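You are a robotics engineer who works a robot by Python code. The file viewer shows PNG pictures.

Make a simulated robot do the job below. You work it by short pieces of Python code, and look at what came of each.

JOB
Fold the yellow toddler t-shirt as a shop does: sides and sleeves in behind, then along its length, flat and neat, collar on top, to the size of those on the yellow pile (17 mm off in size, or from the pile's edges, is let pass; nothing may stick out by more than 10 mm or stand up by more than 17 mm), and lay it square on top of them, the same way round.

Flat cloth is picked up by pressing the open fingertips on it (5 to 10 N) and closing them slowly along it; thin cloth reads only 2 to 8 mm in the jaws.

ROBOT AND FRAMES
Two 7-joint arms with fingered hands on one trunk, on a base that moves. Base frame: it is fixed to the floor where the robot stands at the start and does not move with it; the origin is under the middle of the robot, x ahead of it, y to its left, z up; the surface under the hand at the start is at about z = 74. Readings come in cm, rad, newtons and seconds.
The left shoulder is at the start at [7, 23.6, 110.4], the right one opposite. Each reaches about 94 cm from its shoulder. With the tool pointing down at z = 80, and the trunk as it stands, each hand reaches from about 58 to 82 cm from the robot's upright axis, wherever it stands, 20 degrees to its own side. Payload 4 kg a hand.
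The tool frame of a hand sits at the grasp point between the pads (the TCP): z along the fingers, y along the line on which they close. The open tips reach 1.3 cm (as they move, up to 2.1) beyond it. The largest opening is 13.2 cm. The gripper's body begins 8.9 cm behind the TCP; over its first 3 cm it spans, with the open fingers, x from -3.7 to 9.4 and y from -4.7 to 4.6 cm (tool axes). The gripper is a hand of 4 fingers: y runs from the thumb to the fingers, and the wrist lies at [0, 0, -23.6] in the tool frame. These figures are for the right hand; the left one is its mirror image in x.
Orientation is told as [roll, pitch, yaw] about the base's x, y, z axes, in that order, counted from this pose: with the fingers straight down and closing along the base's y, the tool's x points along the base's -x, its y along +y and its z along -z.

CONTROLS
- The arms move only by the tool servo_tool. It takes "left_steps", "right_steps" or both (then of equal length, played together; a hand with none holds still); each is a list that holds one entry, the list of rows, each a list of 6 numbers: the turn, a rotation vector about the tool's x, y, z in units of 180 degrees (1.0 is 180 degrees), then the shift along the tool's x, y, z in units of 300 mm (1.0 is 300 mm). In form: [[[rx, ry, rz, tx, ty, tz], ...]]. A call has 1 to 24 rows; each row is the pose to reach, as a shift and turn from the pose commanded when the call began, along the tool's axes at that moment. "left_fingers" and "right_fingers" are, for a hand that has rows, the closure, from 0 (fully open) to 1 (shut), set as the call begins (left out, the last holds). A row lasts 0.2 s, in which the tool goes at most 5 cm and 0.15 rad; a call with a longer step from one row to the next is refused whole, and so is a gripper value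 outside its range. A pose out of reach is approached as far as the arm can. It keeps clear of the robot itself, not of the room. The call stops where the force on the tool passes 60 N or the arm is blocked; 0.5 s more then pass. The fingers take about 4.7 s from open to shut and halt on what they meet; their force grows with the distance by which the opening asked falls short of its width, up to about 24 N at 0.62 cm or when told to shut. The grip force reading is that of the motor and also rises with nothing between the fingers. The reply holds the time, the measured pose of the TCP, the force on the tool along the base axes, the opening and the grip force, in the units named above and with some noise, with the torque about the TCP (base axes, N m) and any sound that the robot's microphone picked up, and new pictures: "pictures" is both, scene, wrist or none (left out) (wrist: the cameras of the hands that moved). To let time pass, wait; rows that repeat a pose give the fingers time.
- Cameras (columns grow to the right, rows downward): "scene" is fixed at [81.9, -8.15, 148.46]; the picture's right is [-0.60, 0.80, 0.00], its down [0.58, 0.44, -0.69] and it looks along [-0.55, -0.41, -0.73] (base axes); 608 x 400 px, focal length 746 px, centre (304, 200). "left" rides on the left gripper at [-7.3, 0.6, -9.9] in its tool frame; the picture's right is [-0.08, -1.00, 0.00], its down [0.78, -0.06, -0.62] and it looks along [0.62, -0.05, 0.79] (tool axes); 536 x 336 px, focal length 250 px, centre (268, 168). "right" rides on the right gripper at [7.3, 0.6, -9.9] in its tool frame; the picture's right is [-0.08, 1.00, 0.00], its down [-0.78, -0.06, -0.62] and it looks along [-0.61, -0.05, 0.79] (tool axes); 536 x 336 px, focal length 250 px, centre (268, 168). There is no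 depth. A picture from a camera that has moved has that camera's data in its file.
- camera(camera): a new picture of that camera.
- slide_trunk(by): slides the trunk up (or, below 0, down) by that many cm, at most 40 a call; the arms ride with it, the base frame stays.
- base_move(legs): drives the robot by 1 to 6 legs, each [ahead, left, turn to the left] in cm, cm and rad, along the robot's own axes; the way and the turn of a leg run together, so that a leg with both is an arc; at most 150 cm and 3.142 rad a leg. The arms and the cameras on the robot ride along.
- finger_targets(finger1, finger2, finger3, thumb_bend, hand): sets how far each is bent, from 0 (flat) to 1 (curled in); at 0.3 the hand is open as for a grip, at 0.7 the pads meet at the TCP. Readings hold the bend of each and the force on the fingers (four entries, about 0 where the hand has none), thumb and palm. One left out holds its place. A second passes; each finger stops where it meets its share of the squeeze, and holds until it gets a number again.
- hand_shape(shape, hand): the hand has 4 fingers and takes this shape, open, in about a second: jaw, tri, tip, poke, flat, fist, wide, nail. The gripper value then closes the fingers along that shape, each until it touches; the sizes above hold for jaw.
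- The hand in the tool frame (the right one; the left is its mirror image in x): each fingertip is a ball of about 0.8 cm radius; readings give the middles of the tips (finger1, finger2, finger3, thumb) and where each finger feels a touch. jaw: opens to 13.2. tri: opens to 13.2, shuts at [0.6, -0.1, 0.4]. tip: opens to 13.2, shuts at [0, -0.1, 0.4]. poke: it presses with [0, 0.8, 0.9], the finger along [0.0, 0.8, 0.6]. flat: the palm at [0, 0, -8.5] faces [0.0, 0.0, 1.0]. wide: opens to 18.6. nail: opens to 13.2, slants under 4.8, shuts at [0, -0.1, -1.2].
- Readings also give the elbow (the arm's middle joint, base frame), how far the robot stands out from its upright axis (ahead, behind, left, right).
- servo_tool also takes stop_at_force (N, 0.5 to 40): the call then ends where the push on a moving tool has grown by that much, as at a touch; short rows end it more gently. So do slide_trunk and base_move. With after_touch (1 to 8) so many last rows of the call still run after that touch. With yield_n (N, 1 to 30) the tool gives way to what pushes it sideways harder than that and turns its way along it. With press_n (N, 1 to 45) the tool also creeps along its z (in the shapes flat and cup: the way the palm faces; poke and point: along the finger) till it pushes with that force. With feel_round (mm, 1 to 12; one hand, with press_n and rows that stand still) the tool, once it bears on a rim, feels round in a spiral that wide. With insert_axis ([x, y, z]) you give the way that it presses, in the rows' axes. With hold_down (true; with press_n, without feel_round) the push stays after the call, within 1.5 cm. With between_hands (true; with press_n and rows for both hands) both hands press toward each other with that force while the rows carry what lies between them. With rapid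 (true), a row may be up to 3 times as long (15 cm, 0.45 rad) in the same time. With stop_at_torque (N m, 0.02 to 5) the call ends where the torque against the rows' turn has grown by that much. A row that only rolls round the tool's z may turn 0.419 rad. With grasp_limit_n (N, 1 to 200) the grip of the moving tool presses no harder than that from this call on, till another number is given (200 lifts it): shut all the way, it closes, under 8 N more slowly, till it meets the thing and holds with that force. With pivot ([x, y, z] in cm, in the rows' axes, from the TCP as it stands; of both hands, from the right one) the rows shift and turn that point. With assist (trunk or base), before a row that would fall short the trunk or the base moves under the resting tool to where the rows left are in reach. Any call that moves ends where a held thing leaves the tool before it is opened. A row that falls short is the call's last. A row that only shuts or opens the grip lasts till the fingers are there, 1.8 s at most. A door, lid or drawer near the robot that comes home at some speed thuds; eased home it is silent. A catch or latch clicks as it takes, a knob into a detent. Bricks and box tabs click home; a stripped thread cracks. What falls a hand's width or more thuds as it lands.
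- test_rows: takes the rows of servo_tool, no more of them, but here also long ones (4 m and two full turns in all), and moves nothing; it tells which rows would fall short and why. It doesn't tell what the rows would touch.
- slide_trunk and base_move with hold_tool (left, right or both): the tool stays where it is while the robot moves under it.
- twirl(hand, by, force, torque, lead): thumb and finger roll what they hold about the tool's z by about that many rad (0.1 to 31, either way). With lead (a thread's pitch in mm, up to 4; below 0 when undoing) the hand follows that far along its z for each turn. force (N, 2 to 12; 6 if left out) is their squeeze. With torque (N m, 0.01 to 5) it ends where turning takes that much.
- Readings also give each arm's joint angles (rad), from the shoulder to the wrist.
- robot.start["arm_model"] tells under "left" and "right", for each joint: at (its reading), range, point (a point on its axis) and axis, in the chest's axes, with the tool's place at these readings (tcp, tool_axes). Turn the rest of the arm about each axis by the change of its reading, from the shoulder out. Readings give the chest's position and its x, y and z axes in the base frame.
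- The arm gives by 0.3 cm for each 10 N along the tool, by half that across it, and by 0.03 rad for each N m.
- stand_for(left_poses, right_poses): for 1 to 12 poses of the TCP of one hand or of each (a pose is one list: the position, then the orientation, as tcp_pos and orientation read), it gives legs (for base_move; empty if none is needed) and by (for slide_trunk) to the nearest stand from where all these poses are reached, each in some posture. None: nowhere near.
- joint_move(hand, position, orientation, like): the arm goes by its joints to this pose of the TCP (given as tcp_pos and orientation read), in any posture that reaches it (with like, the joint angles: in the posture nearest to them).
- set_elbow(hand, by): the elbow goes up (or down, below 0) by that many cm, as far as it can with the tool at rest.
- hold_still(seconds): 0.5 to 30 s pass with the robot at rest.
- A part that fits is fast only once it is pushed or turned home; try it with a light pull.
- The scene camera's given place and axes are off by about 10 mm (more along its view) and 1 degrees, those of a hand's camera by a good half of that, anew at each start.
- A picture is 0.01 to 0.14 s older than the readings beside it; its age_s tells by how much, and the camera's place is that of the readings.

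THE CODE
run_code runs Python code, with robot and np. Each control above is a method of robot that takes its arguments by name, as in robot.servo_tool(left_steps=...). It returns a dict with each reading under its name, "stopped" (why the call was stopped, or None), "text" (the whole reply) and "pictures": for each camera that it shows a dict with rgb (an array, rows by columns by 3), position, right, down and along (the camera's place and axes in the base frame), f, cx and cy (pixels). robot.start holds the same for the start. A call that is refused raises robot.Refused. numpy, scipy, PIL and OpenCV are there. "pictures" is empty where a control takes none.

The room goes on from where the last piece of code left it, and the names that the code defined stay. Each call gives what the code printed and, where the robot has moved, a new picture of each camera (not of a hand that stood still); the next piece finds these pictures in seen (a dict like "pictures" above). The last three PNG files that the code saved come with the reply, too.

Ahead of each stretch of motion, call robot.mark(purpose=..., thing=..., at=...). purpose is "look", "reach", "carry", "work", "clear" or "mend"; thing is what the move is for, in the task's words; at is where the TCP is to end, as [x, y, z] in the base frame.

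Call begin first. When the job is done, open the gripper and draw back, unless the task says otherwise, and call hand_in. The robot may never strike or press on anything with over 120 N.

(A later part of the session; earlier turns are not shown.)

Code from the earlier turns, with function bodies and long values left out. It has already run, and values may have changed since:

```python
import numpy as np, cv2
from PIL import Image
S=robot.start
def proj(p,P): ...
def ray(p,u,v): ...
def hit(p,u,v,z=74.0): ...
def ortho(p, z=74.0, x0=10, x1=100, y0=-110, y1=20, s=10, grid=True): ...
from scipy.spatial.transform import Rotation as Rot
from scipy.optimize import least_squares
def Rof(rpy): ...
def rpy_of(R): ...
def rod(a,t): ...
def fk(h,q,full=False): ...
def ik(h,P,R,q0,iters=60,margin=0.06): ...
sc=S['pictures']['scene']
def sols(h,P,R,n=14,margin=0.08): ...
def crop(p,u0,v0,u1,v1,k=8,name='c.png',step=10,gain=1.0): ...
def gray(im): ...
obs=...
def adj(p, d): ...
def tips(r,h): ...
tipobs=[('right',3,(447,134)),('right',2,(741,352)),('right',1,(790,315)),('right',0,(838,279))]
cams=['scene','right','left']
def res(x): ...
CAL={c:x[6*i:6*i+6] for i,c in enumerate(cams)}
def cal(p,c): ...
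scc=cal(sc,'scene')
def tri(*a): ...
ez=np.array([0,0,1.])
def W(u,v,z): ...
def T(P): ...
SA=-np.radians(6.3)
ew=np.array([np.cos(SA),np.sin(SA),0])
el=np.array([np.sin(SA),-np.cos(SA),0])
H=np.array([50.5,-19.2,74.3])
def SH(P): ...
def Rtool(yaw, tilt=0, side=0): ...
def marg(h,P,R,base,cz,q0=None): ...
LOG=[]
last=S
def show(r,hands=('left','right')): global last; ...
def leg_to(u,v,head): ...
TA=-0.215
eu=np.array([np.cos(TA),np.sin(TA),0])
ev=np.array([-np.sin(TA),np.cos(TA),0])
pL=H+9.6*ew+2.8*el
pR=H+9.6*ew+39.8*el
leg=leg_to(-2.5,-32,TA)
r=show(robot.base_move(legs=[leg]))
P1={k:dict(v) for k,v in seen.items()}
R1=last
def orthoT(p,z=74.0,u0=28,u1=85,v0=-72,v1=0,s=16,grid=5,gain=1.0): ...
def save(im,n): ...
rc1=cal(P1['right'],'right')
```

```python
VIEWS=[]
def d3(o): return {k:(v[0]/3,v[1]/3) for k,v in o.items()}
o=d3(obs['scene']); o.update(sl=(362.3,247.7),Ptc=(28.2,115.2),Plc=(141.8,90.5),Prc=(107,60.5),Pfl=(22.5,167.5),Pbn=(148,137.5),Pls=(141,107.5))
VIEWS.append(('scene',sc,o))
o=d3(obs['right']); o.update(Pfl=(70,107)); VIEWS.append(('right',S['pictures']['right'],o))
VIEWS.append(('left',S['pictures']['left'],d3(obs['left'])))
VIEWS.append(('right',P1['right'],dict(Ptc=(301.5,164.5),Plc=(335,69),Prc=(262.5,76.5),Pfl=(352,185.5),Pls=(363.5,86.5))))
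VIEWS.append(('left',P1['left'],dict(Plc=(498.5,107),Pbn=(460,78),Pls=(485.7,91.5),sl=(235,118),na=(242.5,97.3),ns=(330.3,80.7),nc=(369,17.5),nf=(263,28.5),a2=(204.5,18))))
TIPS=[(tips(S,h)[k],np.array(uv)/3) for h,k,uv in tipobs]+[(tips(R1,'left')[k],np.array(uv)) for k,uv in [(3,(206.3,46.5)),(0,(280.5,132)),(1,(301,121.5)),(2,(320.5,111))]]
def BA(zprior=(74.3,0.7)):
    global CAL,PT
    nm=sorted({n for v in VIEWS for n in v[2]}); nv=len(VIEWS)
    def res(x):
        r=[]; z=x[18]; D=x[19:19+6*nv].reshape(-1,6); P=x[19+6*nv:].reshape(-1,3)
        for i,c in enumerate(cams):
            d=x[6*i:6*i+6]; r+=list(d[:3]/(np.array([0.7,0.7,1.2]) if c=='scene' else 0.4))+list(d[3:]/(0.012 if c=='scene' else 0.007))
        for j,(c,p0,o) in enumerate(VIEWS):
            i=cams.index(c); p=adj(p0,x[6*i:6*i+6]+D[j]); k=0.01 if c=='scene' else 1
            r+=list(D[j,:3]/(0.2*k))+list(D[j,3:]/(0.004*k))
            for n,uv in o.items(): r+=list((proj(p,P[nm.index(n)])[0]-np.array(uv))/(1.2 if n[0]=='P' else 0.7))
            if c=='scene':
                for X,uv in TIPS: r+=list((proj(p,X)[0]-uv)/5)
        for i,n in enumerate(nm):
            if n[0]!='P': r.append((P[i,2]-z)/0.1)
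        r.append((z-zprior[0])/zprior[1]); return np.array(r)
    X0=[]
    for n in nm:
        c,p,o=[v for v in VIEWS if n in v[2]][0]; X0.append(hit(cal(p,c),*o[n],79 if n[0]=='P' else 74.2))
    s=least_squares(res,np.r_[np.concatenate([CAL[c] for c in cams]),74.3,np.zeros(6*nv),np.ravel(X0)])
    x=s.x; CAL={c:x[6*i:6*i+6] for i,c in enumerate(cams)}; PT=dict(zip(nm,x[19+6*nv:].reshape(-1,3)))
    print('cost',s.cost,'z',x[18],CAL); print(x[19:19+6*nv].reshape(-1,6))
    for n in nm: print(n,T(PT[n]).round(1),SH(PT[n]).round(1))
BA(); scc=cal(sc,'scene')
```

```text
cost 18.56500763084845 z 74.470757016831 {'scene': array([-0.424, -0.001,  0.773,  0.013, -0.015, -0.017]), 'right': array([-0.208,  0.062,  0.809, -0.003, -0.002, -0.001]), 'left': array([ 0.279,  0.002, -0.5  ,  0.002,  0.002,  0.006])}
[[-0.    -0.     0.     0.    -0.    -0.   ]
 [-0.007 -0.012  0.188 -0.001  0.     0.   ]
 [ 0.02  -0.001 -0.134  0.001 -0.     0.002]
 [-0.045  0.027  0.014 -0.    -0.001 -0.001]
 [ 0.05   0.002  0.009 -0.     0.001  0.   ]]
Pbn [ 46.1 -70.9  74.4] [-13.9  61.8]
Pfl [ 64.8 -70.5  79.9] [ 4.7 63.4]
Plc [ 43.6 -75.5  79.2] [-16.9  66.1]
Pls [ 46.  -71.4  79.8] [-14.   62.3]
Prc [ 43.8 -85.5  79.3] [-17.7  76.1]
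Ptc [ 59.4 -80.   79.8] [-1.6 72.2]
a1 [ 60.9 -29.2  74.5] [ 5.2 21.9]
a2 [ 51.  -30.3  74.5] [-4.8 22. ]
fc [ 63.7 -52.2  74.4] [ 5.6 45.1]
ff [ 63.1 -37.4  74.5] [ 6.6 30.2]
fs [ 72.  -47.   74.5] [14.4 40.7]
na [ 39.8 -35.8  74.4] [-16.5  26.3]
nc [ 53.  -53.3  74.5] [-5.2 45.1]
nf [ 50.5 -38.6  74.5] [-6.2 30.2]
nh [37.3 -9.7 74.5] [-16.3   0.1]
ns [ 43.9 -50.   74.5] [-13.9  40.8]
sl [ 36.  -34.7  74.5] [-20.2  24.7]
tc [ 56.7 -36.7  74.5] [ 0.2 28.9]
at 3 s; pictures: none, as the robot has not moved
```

```python
from scipy.spatial.transform import Slerp
from scipy.interpolate import PchipInterpolator
H=np.array([50.5,-19.2,74.4])+0.22*ew
def pose(h,r=None):
    r=r or last; return np.array(r[h+'_tcp_pos'],float),Rof(r[h+'_orientation'])
def rows_of(h,poses,start=None):
    P0,Rr=start or pose(h)
    return [[*map(float,Rot.from_matrix(Rr.T@R).as_rotvec()/np.pi),*map(float,Rr.T@(P-P0)/30)] for P,R in poses]
def path(keys,n,ease=True):
    # smooth path through key poses (first is the start), n rows
    Ps=np.array([k[0] for k in keys]); Rs=Rot.from_matrix([k[1] for k in keys])
    seg=np.maximum(np.linalg.norm(np.diff(Ps,axis=0),axis=1),(Rs[:-1].inv()*Rs[1:]).magnitude()*30)+1e-6
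    s=np.r_[0,np.cumsum(seg)]; t=np.arange(1,n+1)/n
    if ease: t=0.65*t+0.35*(0.5-0.5*np.cos(np.pi*t))
    t=np.clip(t*s[-1],0,s[-1]); f=PchipInterpolator(s,Ps); g=Slerp(s,Rs)
    return [(f(a),g(a).as_matrix()) for a in t]
def maxstep(h,ps):
    ps=[pose(h)]+ps
    return max(np.linalg.norm(a[0]-b[0]) for a,b in zip(ps,ps[1:])),max(Rot.from_matrix(a[1].T@b[1]).magnitude() for a,b in zip(ps,ps[1:]))
def test(L=None,R=None):
    kw={}
    if L: kw['left_steps']=[rows_of('left',L)]; print('L step',maxstep('left',L))
    if R: kw['right_steps']=[rows_of('right',R)]; print('R step',maxstep('right',R))
    t=robot.test_rows(**kw); print(t['text']); return t
def go(L=None,R=None,lf=None,rf=None,**kw):
    if L: kw['left_steps']=[rows_of('left',L)]
    if R: kw['right_steps']=[rows_of('right',R)]
    if lf is not None: kw['left_fingers']=lf
    if rf is not None: kw['right_fingers']=rf
    r=robot.servo_tool(**kw); return show(r,[h for h,x in (('left',L),('right',R)) if x])
def mark(p,at,thing='yellow toddler t-shirt'): robot.mark(purpose=p,thing=thing,at=[float(a) for a in at])
pL=H+9.4*ew+2.8*el; pR=H+9.4*ew+39.6*el; Rp=Rtool(SA)
print(T(pL),T(pR))
L=path([pose('left'),(pL+7*ez,Rp)],16); t=test(L=L); print(t.keys())
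Rr=path([pose('right'),(pR+7*ez,Rp)],16); test(L=L,R=Rr)
print(robot.stand_for(left_poses=[[*map(float,pL+ez),*map(float,rpy_of(Rp))]],right_poses=[[*map(float,pR+ez),*map(float,rpy_of(Rp))]]))
```

```text
[63.294 -9.76  74.4  ] [ 67.153 -46.357  74.4  ]
L step (np.float64(2.9904626214629895), 0.12439882856615075)
every row is in reach
left fingertips at the last pose, as now bent (base frame): [[52.6, -19.7, 80.9], [52.3, -22.0, 80.9], [52.1, -24.3, 80.9], [67.2, -23.7, 81.0]]
dict_keys(['stopped', 'text', 'every row is in reach', 'left fingertips at the last pose, as now bent (base frame)', 'pictures'])
L step (np.float64(2.9904626214629895), 0.12439882856615075)
R step (np.float64(3.9380588415484303), 0.12499650465077698)
right hand would fall short: row 11, 12, 13, 14, 15, 16 (row 11: joint 1, 2, 5 at its end (1 is at the shoulder); short by 1.0 cm and 0.035 rad; another posture of the arm reaches the last pose; with assist the robot looks for a place from which the rows are in reach)
left fingertips at the last pose, as now bent (base frame): [[52.6, -19.7, 80.9], [52.3, -22.0, 80.9], [52.1, -24.3, 80.9], [67.2, -23.7, 81.0]]
right fingertips at the last pose, as now bent (base frame): [[48.1, -60.9, 81.1], [48.3, -58.6, 81.0], [48.6, -56.3, 81.0], [63.1, -60.2, 81.2]]
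{'stopped': None, 'text': 'legs: [[7.5, 0.0, 0.0]]\nby: 0.0', 'legs': [[7.5, 0.0, 0.0]], 'by': 0.0, 'pictures': {}}
at 3 s; pictures: scene
```

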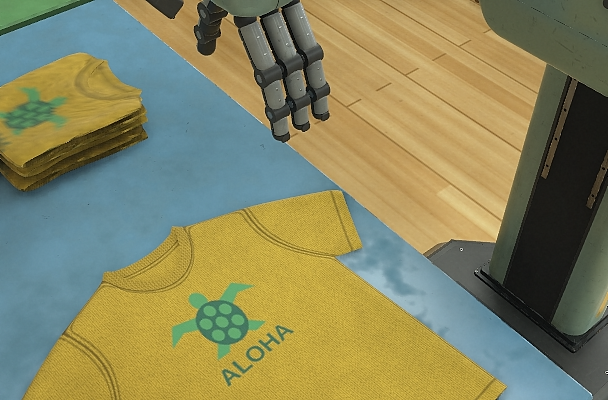

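```python
base=last['robot x, y, heading']; print(T([base[0],base[1],0]))
plan=[('pinch',T(pL+0.8*ez),T(pR+0.8*ez),SA,0),('mid',(68,-14,95),(70,-51,95),TA,0.3),('top',(75,-17,113),(75,-53.8,113),TA,0.55),('lay',(55,-17,89),(55,-53.8,89),TA,0.6),('end',(42,-17,76),(42,-53.8,76),TA,0.6),('rel',(39,-17,78),(39,-53.8,78),TA,0.6)]
for cz in [110,114,117,120,123]:
    s=''
    for n,l,r,yw,t in plan:
        s+=' %s %.2f/%.2f'%(n,marg('left',W(*l),Rtool(yw,t),base,cz)[0],marg('right',W(*r),Rtool(yw,t),base,cz)[0])
    print(cz,s)
for n,l,r,yw,t in plan: print(n,marg('left',W(*l),Rtool(yw,t),base,118)[1],marg('right',W(*r),Rtool(yw,t),base,118)[1])
# what a straight joint path from the present posture would do
for tgt in [pR+9*ez,pR+20*ez]:
    m,qA=marg('right',tgt,Rp,base,118); q0=np.array(last['right_joint angles']); print(m,qA)
    for a in np.linspace(0,1,7):
        p,r,pts,_=fk('right',q0+a*(qA-q0),True); print('  ',(p+[-2.2,-31,118]).round(0),(pts[3]+[-2.2,-31,118]).round(0))
```

```text
[ -2.145 -31.001   0.   ]
110  pinch 0.30/0.30 mid 0.30/0.30 top 0.30/0.30 lay 0.30/0.30 end 0.03/0.03 rel 0.00/0.00
114  pinch 0.30/0.30 mid 0.30/0.30 top 0.30/0.30 lay 0.30/0.30 end 0.10/0.10 rel 0.03/0.00
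117  pinch 0.30/0.30 mid 0.30/0.30 top 0.30/0.30 lay 0.30/0.30 end 0.20/0.10 rel 0.10/0.03
120  pinch 0.30/0.20 mid 0.30/0.30 top 0.30/0.30 lay 0.30/0.30 end 0.20/0.20 rel 0.10/0.10
123  pinch 0.30/0.03 mid 0.30/0.30 top 0.30/0.30 lay 0.30/0.30 end 0.30/0.20 rel 0.20/0.10
pinch [ 1.646  0.28  -2.266  1.024 -1.009  0.396 -0.631] [ 1.501 -0.019 -2.266  0.485 -1.135  0.564 -1.022]
mid [ 2.017  0.342 -2.189  1.327 -1.048  0.266 -0.557] [ 1.999  0.354 -2.223  1.228 -1.026  0.312 -0.652]
top [ 2.2    0.197 -2.162  1.064 -1.094  0.338 -0.644] [ 2.22   0.373 -2.193  1.123 -1.068  0.331 -0.766]
lay [ 1.996  0.506 -2.178  2.095 -1.021 -0.461 -0.065] [ 2.039  0.8   -2.26   2.143 -0.914 -0.472 -0.359]
end [ 1.678  0.357 -2.319  2.275 -1.118 -0.932  0.309] [ 1.707  0.857 -2.426  2.339 -0.642 -0.982 -0.462]
rel [ 1.718  0.248 -2.329  2.388 -1.291 -0.92   0.612] [ 1.734  0.866 -2.415  2.452 -0.789 -1.035 -0.309]
0.2 [ 1.741  0.059 -2.366  0.795 -1.074  0.658 -0.841]
   [ 39. -84. 113.] [  9. -78. 144.]
   [ 35. -90. 102.] [  4. -86. 132.]
   [ 37. -85.  87.] [  7. -89. 119.]
   [ 43. -71.  76.] [ 16. -86. 110.]
   [ 49. -57.  72.] [ 28. -78. 108.]
   [ 56. -49.  73.] [ 37. -67. 113.]
   [ 67. -46.  83.] [ 39. -54. 122.]
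0.2 [ 1.915  0.042 -2.366  0.789 -1.238  0.787 -0.937]
   [ 39. -84. 113.] [  9. -78. 144.]
   [ 35. -90. 103.] [  3. -86. 132.]
   [ 38. -84.  89.] [  7. -89. 119.]
   [ 44. -70.  80.] [ 17. -86. 110.]
   [ 51. -56.  78.] [ 29. -78. 110.]
   [ 57. -48.  82.] [ 37. -66. 118.]
   [ 67. -46.  94.] [ 38. -54. 128.]
at 3 s; pictures: none, as the robot has not moved
```

```python
mark('reach',pL+ez)
show(robot.slide_trunk(by=8))
L=path([pose('left'),(pL+7*ez,Rp)],16); test(L=L)
r=go(L=L,lf=0.64); print(r['left_fingertips'],r['left_bend'])
mark('reach',pR+ez)
tg=pR+17*ez-3*ew
m,qA=marg('right',tg,Rp,last['robot x, y, heading'],last['chest position'][2]); print(m,qA)
try:
    r=show(robot.joint_move(hand='right',position=[float(a) for a in tg],orientation=[float(a) for a in rpy_of(Rp)],like=[float(a) for a in qA]))
except robot.Refused as e: print('refused',e)
```

```text
t 4.2 stopped None base [-8.71, -29.83, -0.217] chest z 118.36
  left T [ 49.25 -38.85 112.77] rpy [0.0, 0.003, -0.203] F [0.2, 0.1, 0.0] w 13.18 gf 0.0 ff [0.1, 0.0, 0.0, 0.0, 0.0, 0.0]
     q [2.443, -0.166, -2.098, 1.267, -1.206, 1.018, -1.744] elbow [ 28. -16. 143.]
  right T [ 39.23 -84.09 113.  ] rpy [0.002, -0.003, -0.21] F [0.0, 0.1, 0.1] w 13.18 gf 0.1 ff [0.1, 0.0, 0.0, 0.0, 0.1, 0.1]
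     q [-0.054, 2.405, -0.007, 1.677, -1.36, 0.813, 0.22] elbow [  9. -78. 144.]
L step (np.float64(3.366379095051366), 0.124398536155532)
every row is in reach
left fingertips at the last pose, as now bent (base frame): [[52.5, -19.7, 81.1], [52.2, -22.0, 81.1], [52.0, -24.3, 81.1], [67.1, -23.6, 81.2]]
t 8.4 stopped None base [-8.71, -29.83, -0.217] chest z 118.34
  left T [63.14 -9.6  81.55] rpy [0.002, -0.004, 1.456] F [0.0, -0.1, 0.0] w 4.76 gf 0.0 ff [0.0, 0.1, 0.0, 0.0, 0.1, 0.0]
     q [1.749, 0.346, -2.178, 1.126, -1.136, 0.377, -0.66] elbow [ 38.   2. 123.]
[[-2.34, 3.11, 0.45], [-0.04, 3.13, 0.6], [2.33, 3.07, 0.48], [0.03, -3.44, 0.4]] [0.56, 0.56, 0.56, 0.56]
0.2 [ 1.933  0.179 -2.283  1.078 -1.154  0.615 -0.778]
t 14.6 stopped None base [-8.71, -29.83, -0.217] chest z 118.33
  left T [63.15 -9.5  81.61] rpy [0.002, -0.003, 1.464] F [0.4, -0.1, 0.2] w 4.76 gf 0.1 ff [0.0, 0.0, 0.0, 0.0, 0.1, 0.1]
     q [1.751, 0.349, -2.175, 1.134, -1.14, 0.374, -0.649] elbow [ 38.   2. 123.]
  right T [ 64.08 -46.63  91.4 ] rpy [0.0, -0.002, 1.464] F [0.0, 0.2, 0.2] w 13.18 gf 0.1 ff [0.0, 0.0, 0.0, 0.0, 0.0, 0.1]
     q [1.943, 0.208, -2.243, 1.122, -1.178, 0.576, -0.768] elbow [ 38. -59. 129.]
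at 15 s; pictures: scene, right, left
```

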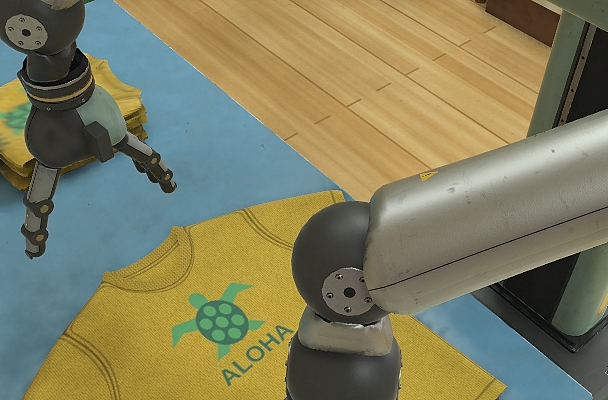

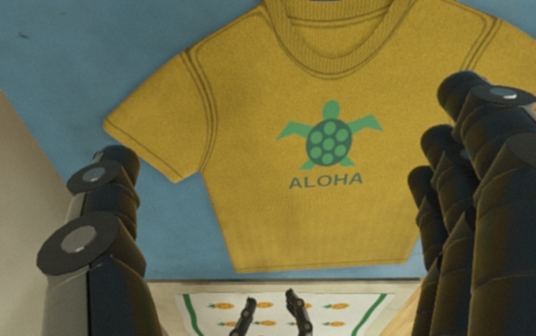

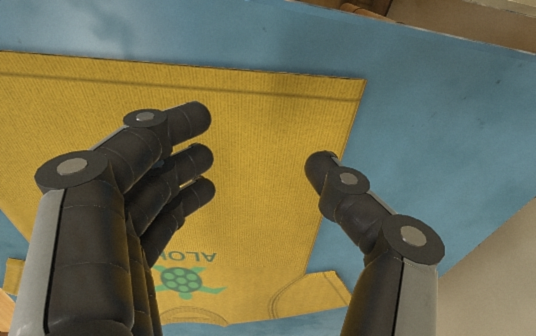

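```python
P2={k:dict(v) for k,v in seen.items()}
rc2=cal(P2['right'],'right'); lc2=cal(P2['left'],'left')
def draw(im,pts,u1,v1,s,col=(255,0,0),rad=5):
    for P in pts:
        t=T(P); cv2.circle(im,(int(round((v1-t[1])*s)),int(round((u1-t[0])*s))),rad,col,2)
    return im
outline=[(-16.5,0),(16.5,0),(16.8,26.3),(20.5,24.7),(26.4,33.8),(14.2,40.8),(5.4,45.1),(-5.4,45.1),(-14.2,40.8),(-26.4,33.8),(-20.5,24.7),(-16.8,26.3),(0,28.9)]
OP=[H+a*ew+b*el for a,b in outline]
ims=[]
for p in (lc2,rc2):
    im=orthoT(p,74.4,30,85,-58,0,15); draw(im,OP,85,0,15); draw(im,[pL,pR],85,0,15,(0,0,255)); ims.append(im)
save(np.hstack(ims),'c1.png')
crop(P2['left'],150,30,400,200,6,'c2.png',gain=1.1)
```

```text
at 15 s; pictures: c1.png, c2.png
```

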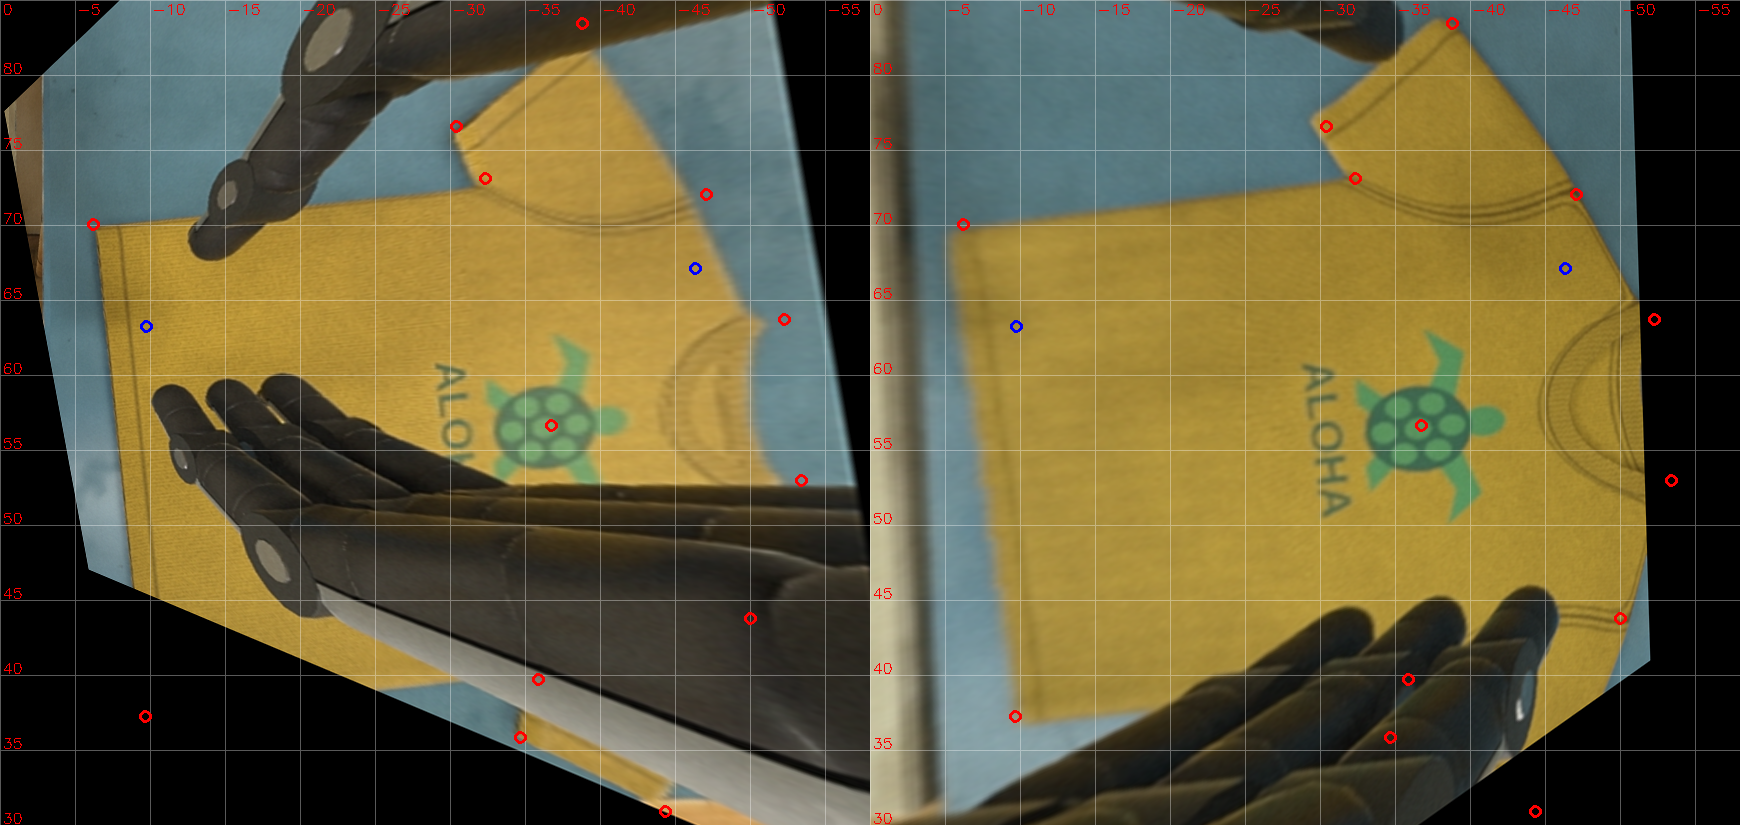

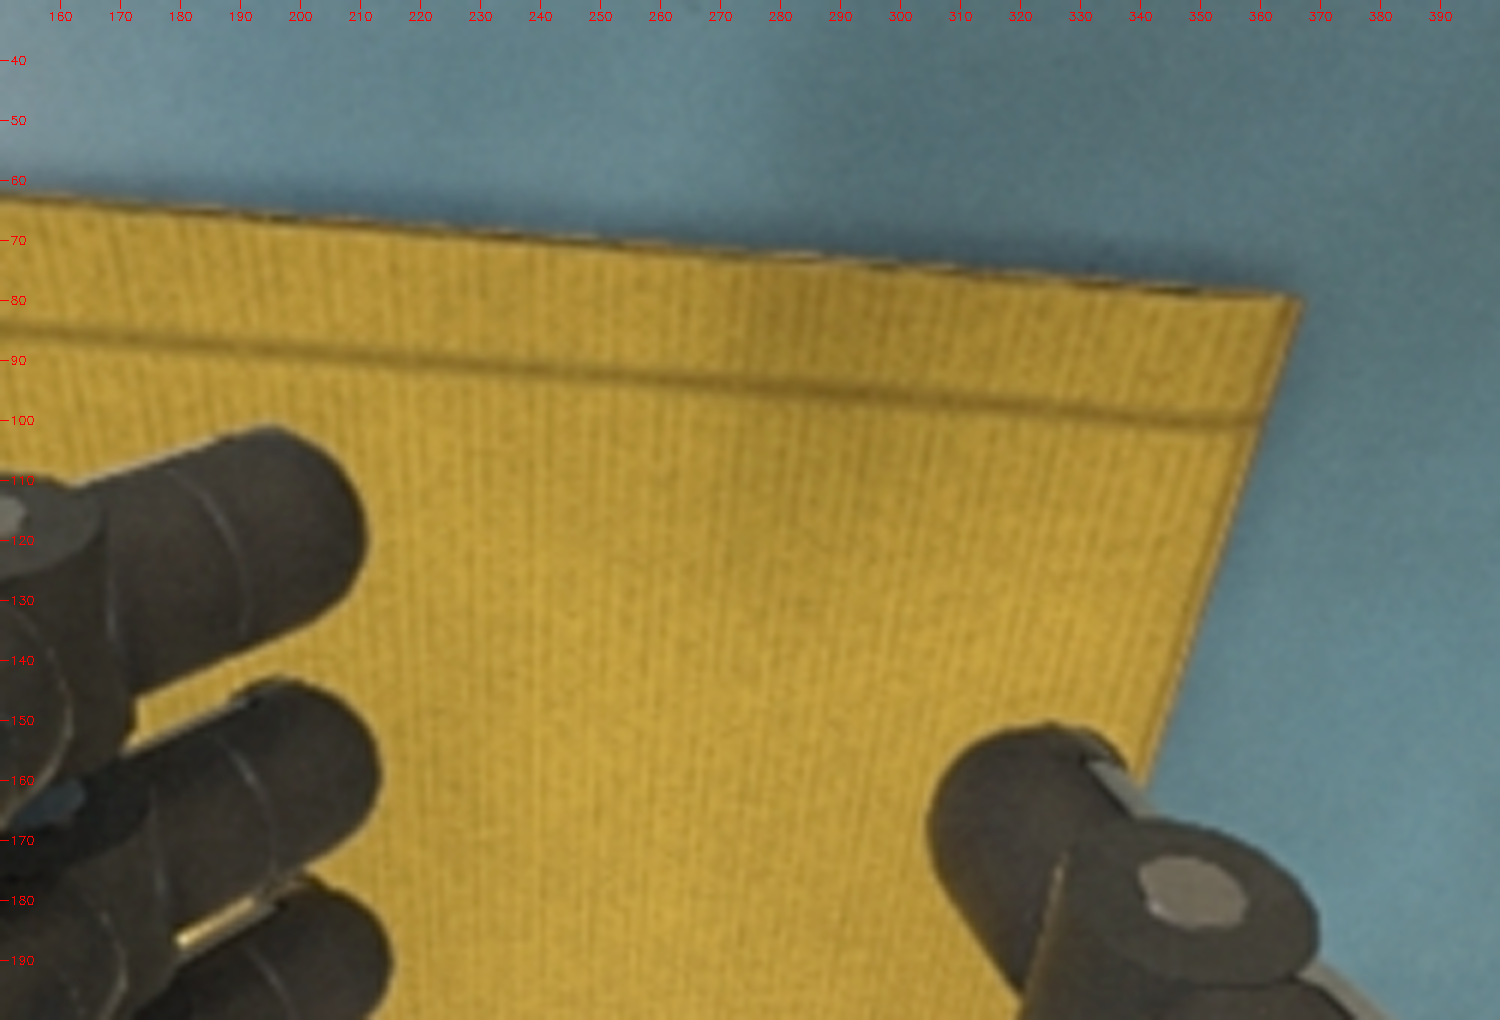

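```python
gL=pL-0.15*ew+0.1*el; gR=pR-0.15*ew
gL[2]=gR[2]=76.4
mark('reach',gR)
L=path([pose('left'),(gL,Rp)],15); Rr=path([pose('right'),(gR+4*ez,Rp),(gR,Rp)],15)
r=go(L=L,R=Rr,rf=0.64)
def still(n): return [[[0.,0.,0.,0.,0.,0.]]*n]
r=show(robot.servo_tool(left_steps=still(6),right_steps=still(6),press_n=8))
print(r['text'])
```

```text
t 18.8 stopped None base [-8.71, -29.83, -0.217] chest z 118.51
  left T [63.06 -9.96 76.3 ] rpy [0.0, 0.004, 1.455] F [0.1, 0.0, 0.0] w 4.76 gf 0.1 ff [0.1, 0.0, 0.1, 0.0, 0.0, 0.0]
     q [1.649, 0.323, -2.187, 1.073, -1.065, 0.335, -0.658] elbow [ 38.   1. 119.]
  right T [ 67.15 -46.5   76.45] rpy [0.002, 0.0, 1.457] F [0.1, 0.5, 0.0] w 4.76 gf 0.1 ff [0.0, 0.0, 0.0, 0.1, 0.0, 0.0]
     q [1.578, 0.051, -2.271, 0.674, -1.089, 0.529, -0.915] elbow [ 40. -54. 117.]
t 20.5 stopped None base [-8.71, -29.83, -0.217] chest z 118.5
  left T [ 63.07 -10.01  75.35] rpy [0.002, 0.002, 1.455] F [-0.2, 0.8, 9.1] w 4.76 gf 0.1 ff [0.0, 0.1, 0.0, 0.0, 0.0, 0.0]
     q [1.625, 0.305, -2.194, 1.037, -1.054, 0.34, -0.668] elbow [ 38.   1. 119.]
  right T [ 67.07 -46.48  76.25] rpy [0.0, 0.002, 1.455] F [1.3, 0.8, 8.9] w 4.72 gf 0.1 ff [0.1, 0.0, 0.1, 0.0, 0.0, 0.0]
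     q [1.569, 0.042, -2.279, 0.656, -1.086, 0.538, -0.916] elbow [ 39. -54. 116.]
time_s: 20.5
left_tcp_pos: [59.48, -23.23, 75.35]
left_orientation: [0.002, 0.002, 1.455]
left_force: [-0.2, 0.8, 9.1]
left_mean force: [-0.08, 0.41, 4.37]
left_moment: [0.11, 0.18, -0.02]
left_width: 4.76
left_gripper_force: 0.1
left_shape: jaw
left_bend: [0.56, 0.56, 0.56, 0.56]
left_finger forces: [0.0, 0.1, 0.0, 0.0, 0.0, 0.0]
left_fingertips: [[-2.34, 3.11, 0.45], [-0.04, 3.13, 0.6], [2.33, 3.07, 0.48], [0.03, -3.44, 0.4]]
left_joint angles: [1.625, 0.305, -2.194, 1.037, -1.054, 0.34, -0.668]
left_elbow: [37.7, -7.7, 118.51]
right_tcp_pos: [55.61, -59.72, 76.25]
right_orientation: [0.0, 0.002, 1.455]
right_force: [1.3, 0.8, 8.9]
right_mean force: [0.55, 0.49, 6.96]
right_moment: [-0.13, 0.12, -0.02]
right_width: 4.72
right_gripper_force: 0.1
right_shape: jaw
right_bend: [0.56, 0.56, 0.56, 0.56]
right_finger forces: [0.1, 0.0, 0.1, 0.0, 0.0, 0.0]
right_fingertips: [[2.32, 3.12, 0.49], [-0.04, 3.12, 0.55], [-2.32, 3.22, 0.48], [0.05, -3.33, 0.43]]
right_joint angles: [1.569, 0.042, -2.279, 0.656, -1.086, 0.538, -0.916]
right_elbow: [27.1, -60.9, 116.4]
left joints allow a turn about the tool's z of: [2.618, -4.014]
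right joints allow a turn about the tool's z of: [4.189, -2.269]
trunk travel left (down, up): [-66.3, 27.7]
robot x, y, heading: [-8.71, -29.83, -0.217]
stands out: [76.0, 29.0, 40.0, 31.0]
chest position: [-8.59, -29.97, 118.5]
chest axes: [[0.9774, -0.2112, -0.003], [0.2112, 0.9775, -0.0004], [0.003, -0.0003, 1.0]]
at 21 s; pictures: scene, right, left
```

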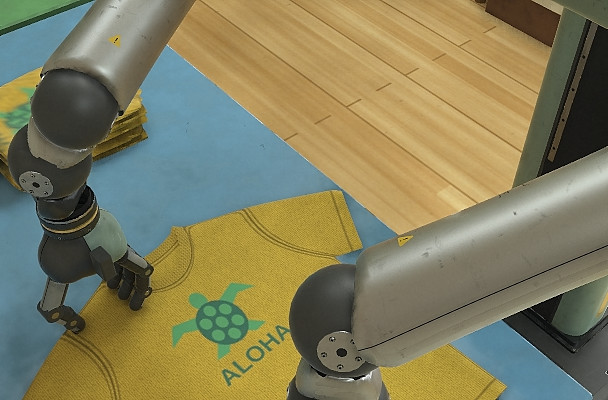

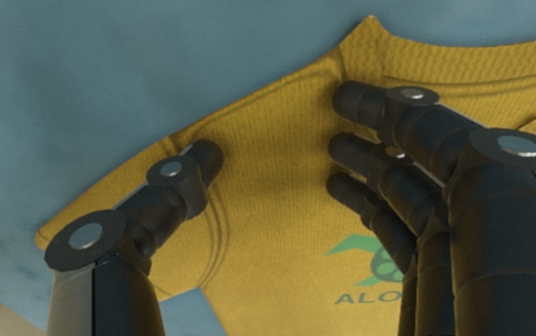

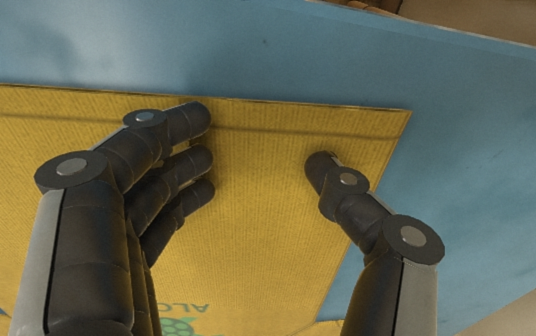

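```python
ZT={'left':75.35,'right':76.25}
P3={k:dict(v) for k,v in seen.items()}; R3=last
r=show(robot.servo_tool(left_steps=still(11),right_steps=still(11),left_fingers=1.0,right_fingers=1.0,press_n=8))
for h in ('left','right'): print(r[h+'_fingertips'],r[h+'_bend'],r[h+'_moment'])
```

```text
t 25.8 stopped None base [-8.71, -29.83, -0.217] chest z 118.49
  left T [ 63.19 -10.07  75.29] rpy [-0.004, 0.005, 1.454] F [0.8, -0.2, 8.6] w 0.0 gf 23.9 ff [0.0, 0.0, 0.0, 0.1, 0.0, 0.0]
     q [1.625, 0.307, -2.19, 1.038, -1.051, 0.337, -0.668] elbow [ 38.   1. 119.]
  right T [ 67.1  -46.42  76.26] rpy [-0.002, 0.0, 1.457] F [1.7, 0.9, 7.7] w 0.12 gf 23.7 ff [0.0, 0.0, 0.0, 0.0, 0.1, 0.0]
     q [1.571, 0.045, -2.274, 0.663, -1.084, 0.531, -0.916] elbow [ 39. -54. 117.]
[[-2.24, -0.47, 0.17], [0.01, 1.11, 0.52], [2.26, -0.16, 0.27], [-0.04, -0.84, 0.3]] [0.76, 0.68, 0.74, 0.7] [-0.07, 0.05, -0.03]
[[2.25, -0.32, 0.15], [-0.01, 0.43, 0.5], [-2.29, -0.12, 0.57], [-0.01, -1.58, 0.24]] [0.75, 0.71, 0.73, 0.66] [-0.02, -0.02, 0.03]
at 26 s; pictures: scene, right, left
```

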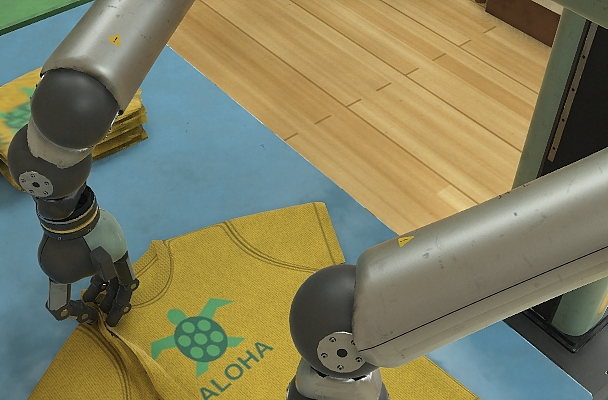

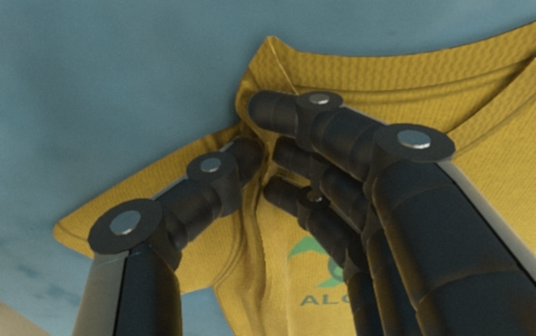

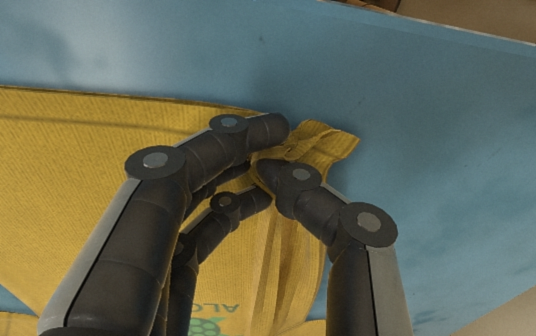

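```python
P4={k:dict(v) for k,v in seen.items()}; R4=last
crop(P4['left'],180,80,400,260,7,'c1.png',gain=1.4)
crop(P4['right'],160,20,380,260,6,'c2.png',gain=1.5)
crop(P4['scene'],10,220,250,400,6,'c3.png',gain=1.3)
```

```text
at 26 s; pictures: c1.png, c2.png, c3.png
```

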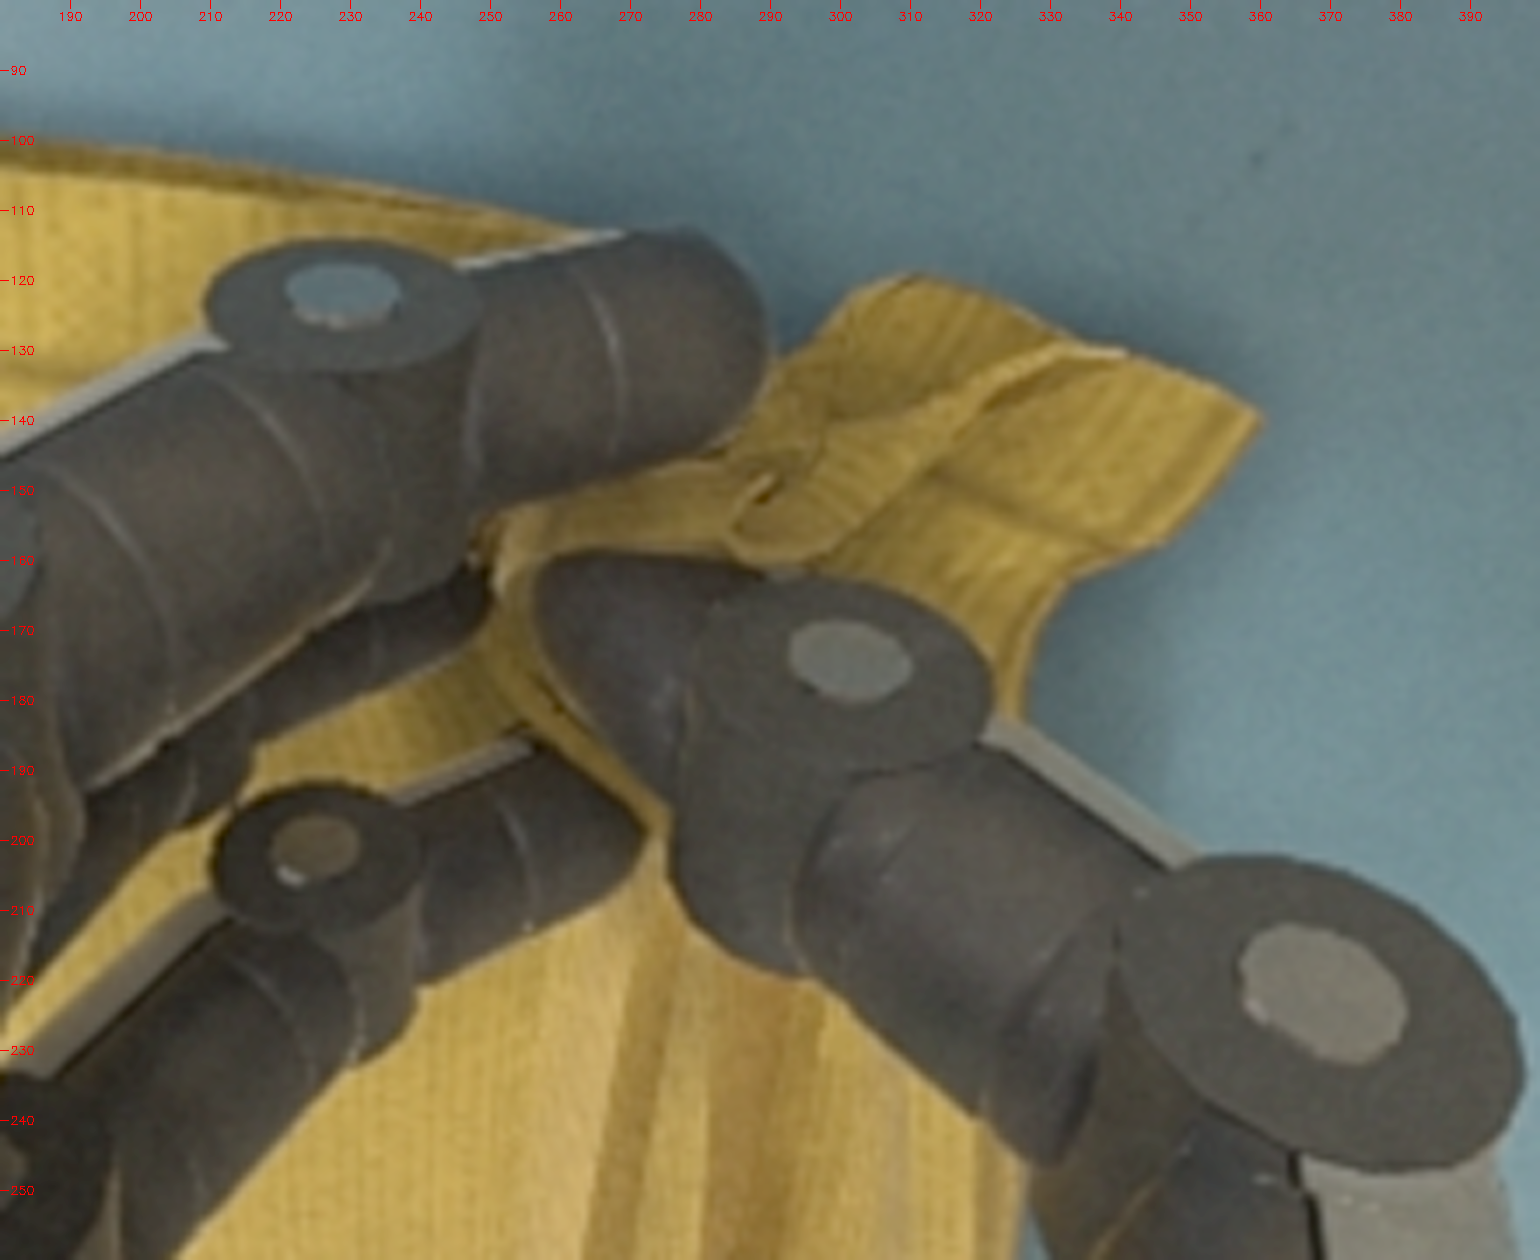

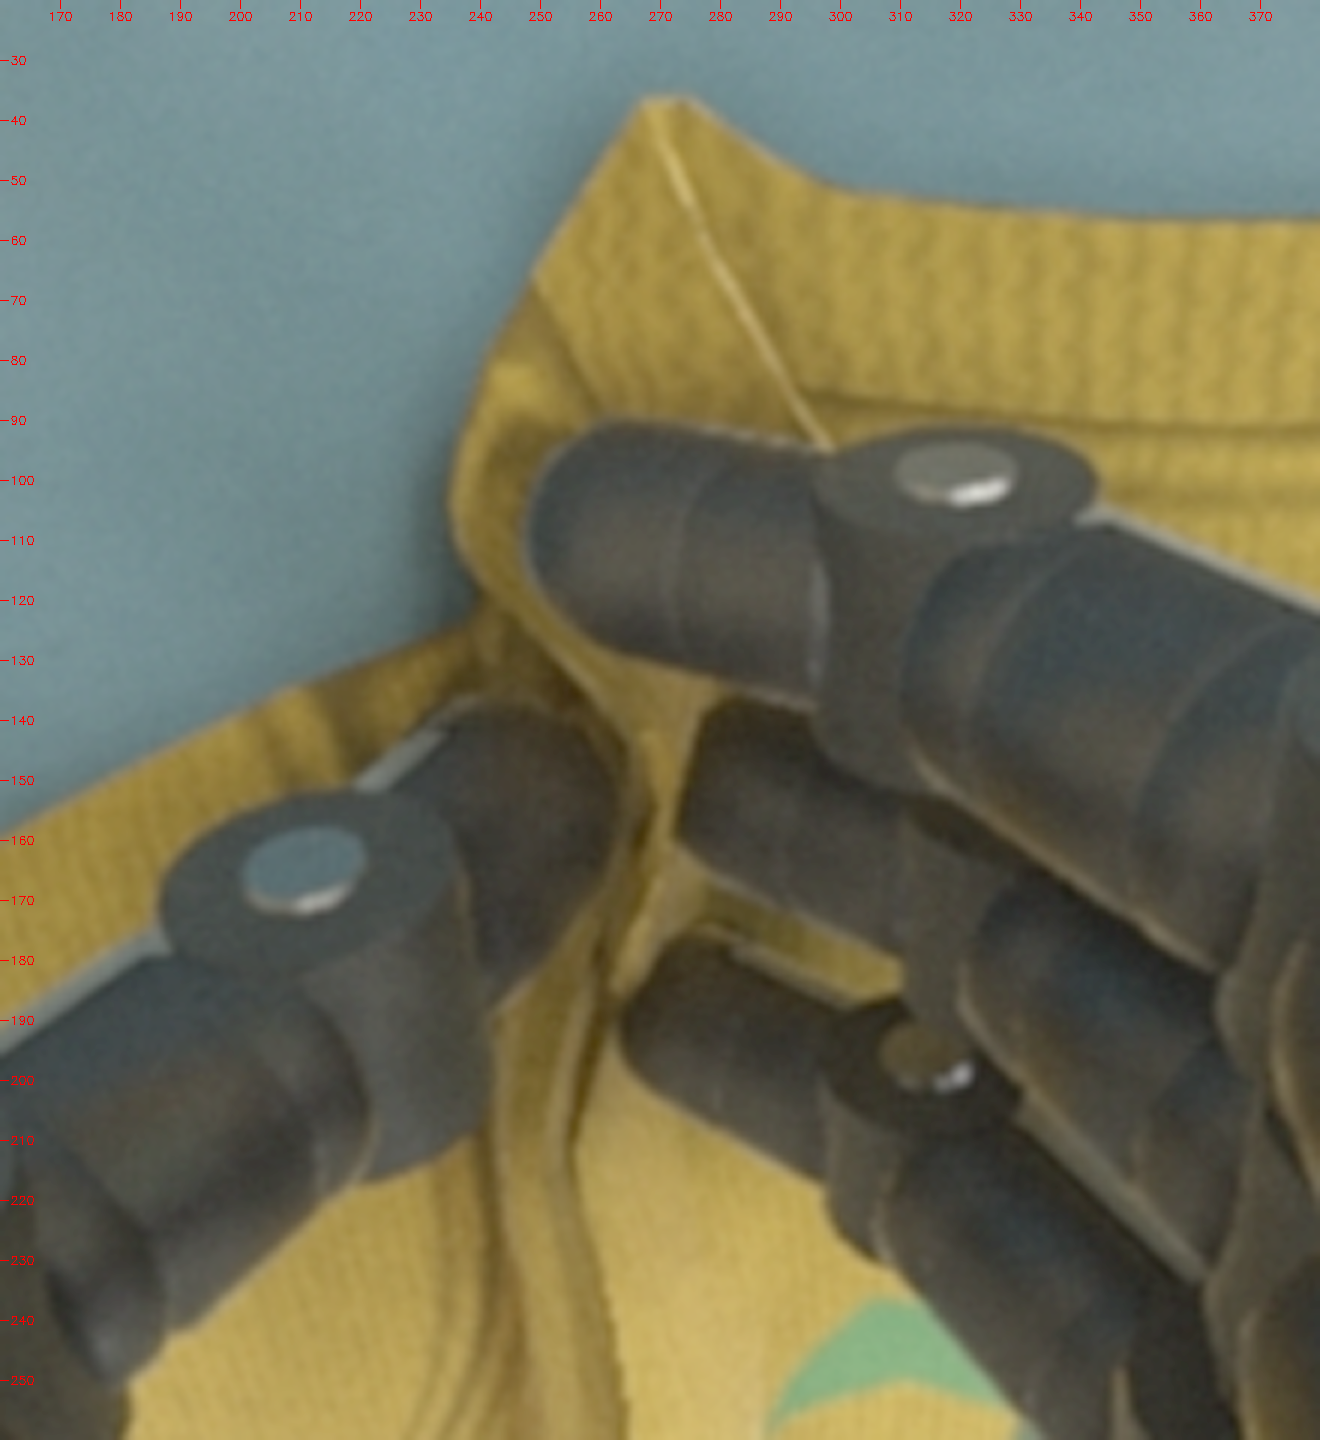

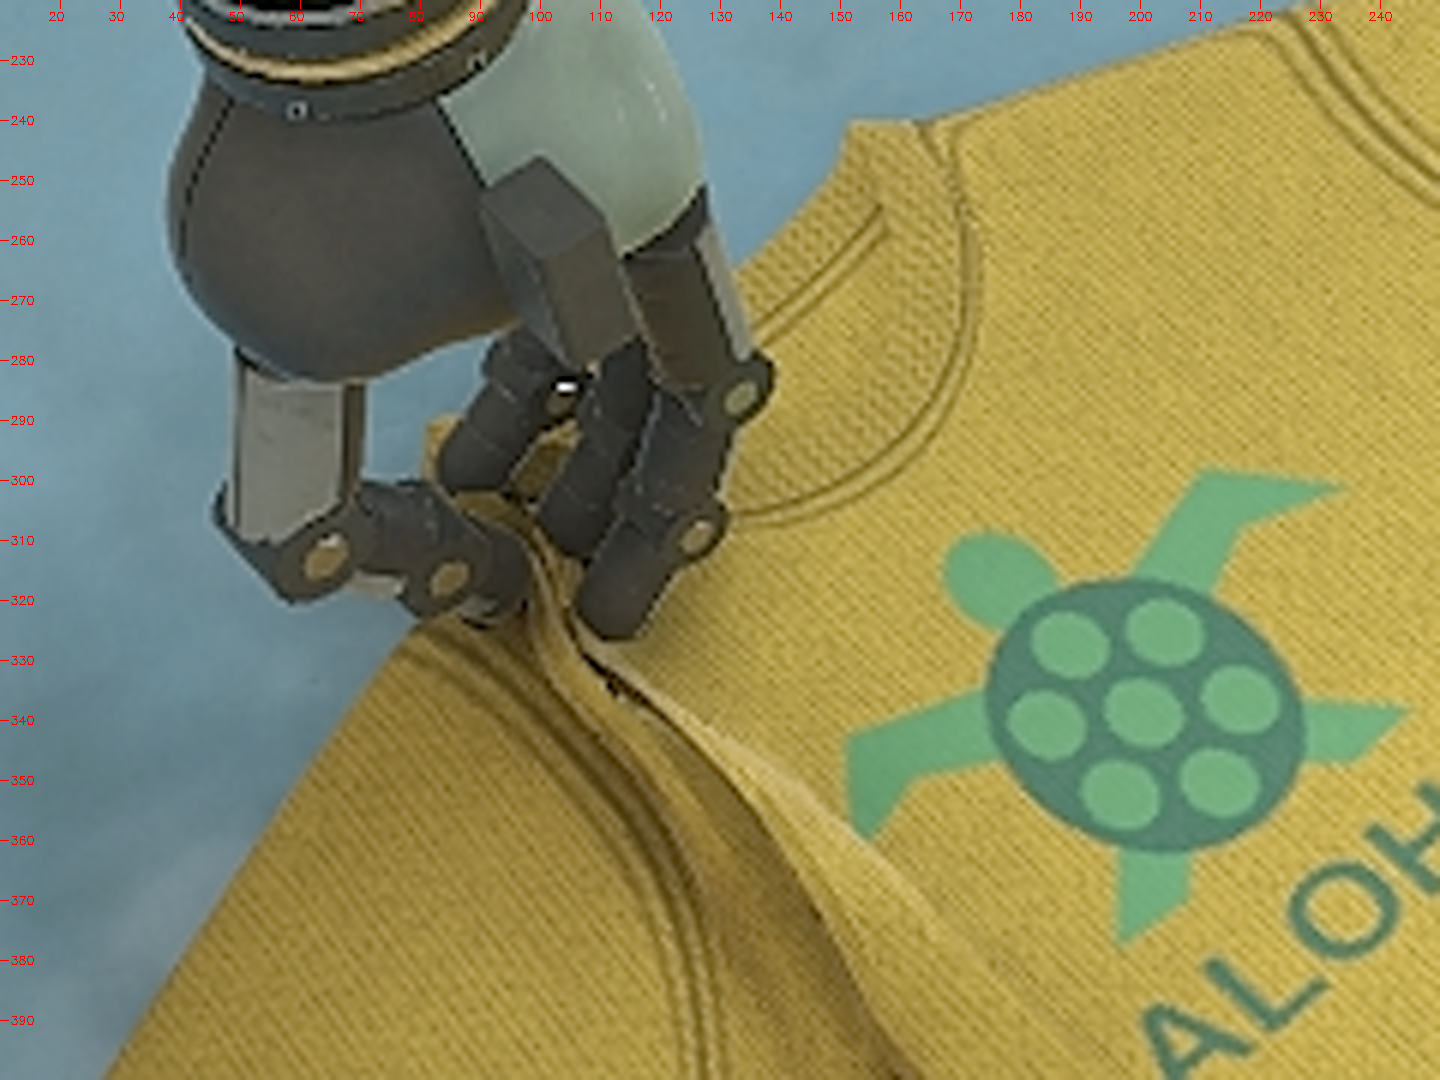

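```python
DZ={'left':-0.45,'right':0.45}   # told z minus common z (tips touch the flat shirt at common z 75.8)
PL0,PR0=pose('left')[0],pose('right')[0]; dd=(PL0-PR0)[:2]; D0=np.linalg.norm(dd); yaw0=np.arctan2(-dd[0],dd[1]); M0=T((PL0+PR0)/2); print(D0,yaw0,M0)
def bar(u,v,z,yaw,tilt,D):
    d=np.array([-np.sin(yaw),np.cos(yaw),0]); M=W(u,v,z); R=Rtool(yaw,tilt)
    return (M+d*D/2+DZ['left']*ez,R),(M-d*D/2+DZ['right']*ez,R)
def barpath(keys,n,ease=True):
    K=np.array(keys,float); s=np.r_[0,np.cumsum(np.linalg.norm(np.diff(K[:,:3],axis=0),axis=1)+10*np.abs(np.diff(K[:,3]))+5*np.abs(np.diff(K[:,4]))+1e-6)]
    t=np.arange(1,n+1)/n
    if ease: t=0.65*t+0.35*(0.5-0.5*np.cos(np.pi*t))
    f=PchipInterpolator(s,K); B=[bar(*f(a*s[-1])) for a in t]
    return [b[0] for b in B],[b[1] for b in B]
k0=(M0[0],M0[1],75.8,yaw0,0,D0); k1=(M0[0]+0.5,M0[1]-0.5,89,yaw0-0.015,0.1,D0+0.3)
ktop=(79,-32,114,TA,0.55,D0+0.3); kend=(42,-32,77,TA,0.6,D0+0.3)
L,Rr=barpath([k0,k1,(71,-31,103,TA,0.35,D0+0.3),ktop],12); L2,R2=barpath([ktop,kend],12)
test(L=L+L2,R=Rr+R2)
L,Rr=barpath([k0,k1],9)
mark('work',Rr[-1][0])
r=go(L=L,R=Rr)
```

```text
36.56290606612117 -0.10796913679700226 [ 65.146 -28.247  75.775]
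L step (np.float64(5.204334170760323), 0.0786288542231364)
R step (np.float64(5.204334170760323), 0.0786288542231364)
every row is in reach
left fingertips at the last pose, as now bent (base frame): [[39.0, -20.0, 76.4], [37.5, -22.1, 75.2], [37.9, -24.5, 76.1], [38.8, -22.3, 76.5]]
right fingertips at the last pose, as now bent (base frame): [[30.1, -60.6, 77.1], [30.1, -58.2, 76.4], [31.1, -56.1, 76.7], [31.6, -58.6, 77.7]]
t 28.0 stopped None base [-8.71, -29.83, -0.217] chest z 118.47
  left T [ 63.92 -10.4   88.23] rpy [-0.092, -0.003, 1.456] F [-0.2, -1.6, -0.4] w 0.0 gf 23.7 ff [0.0, 0.0, 0.1, 0.1, 0.1, 0.0]
     q [1.859, 0.405, -2.098, 1.267, -1.197, 0.291, -0.604] elbow [ 37.   4. 126.]
  right T [ 67.32 -47.11  89.11] rpy [-0.094, -0.002, 1.452] F [0.4, 2.0, -0.3] w 0.0 gf 24.1 ff [0.1, 0.0, 0.0, 0.1, 0.0, 0.0]
     q [1.829, 0.239, -2.108, 1.033, -1.201, 0.391, -0.838] elbow [ 38. -60. 126.]
at 28 s; pictures: scene, right, left
```

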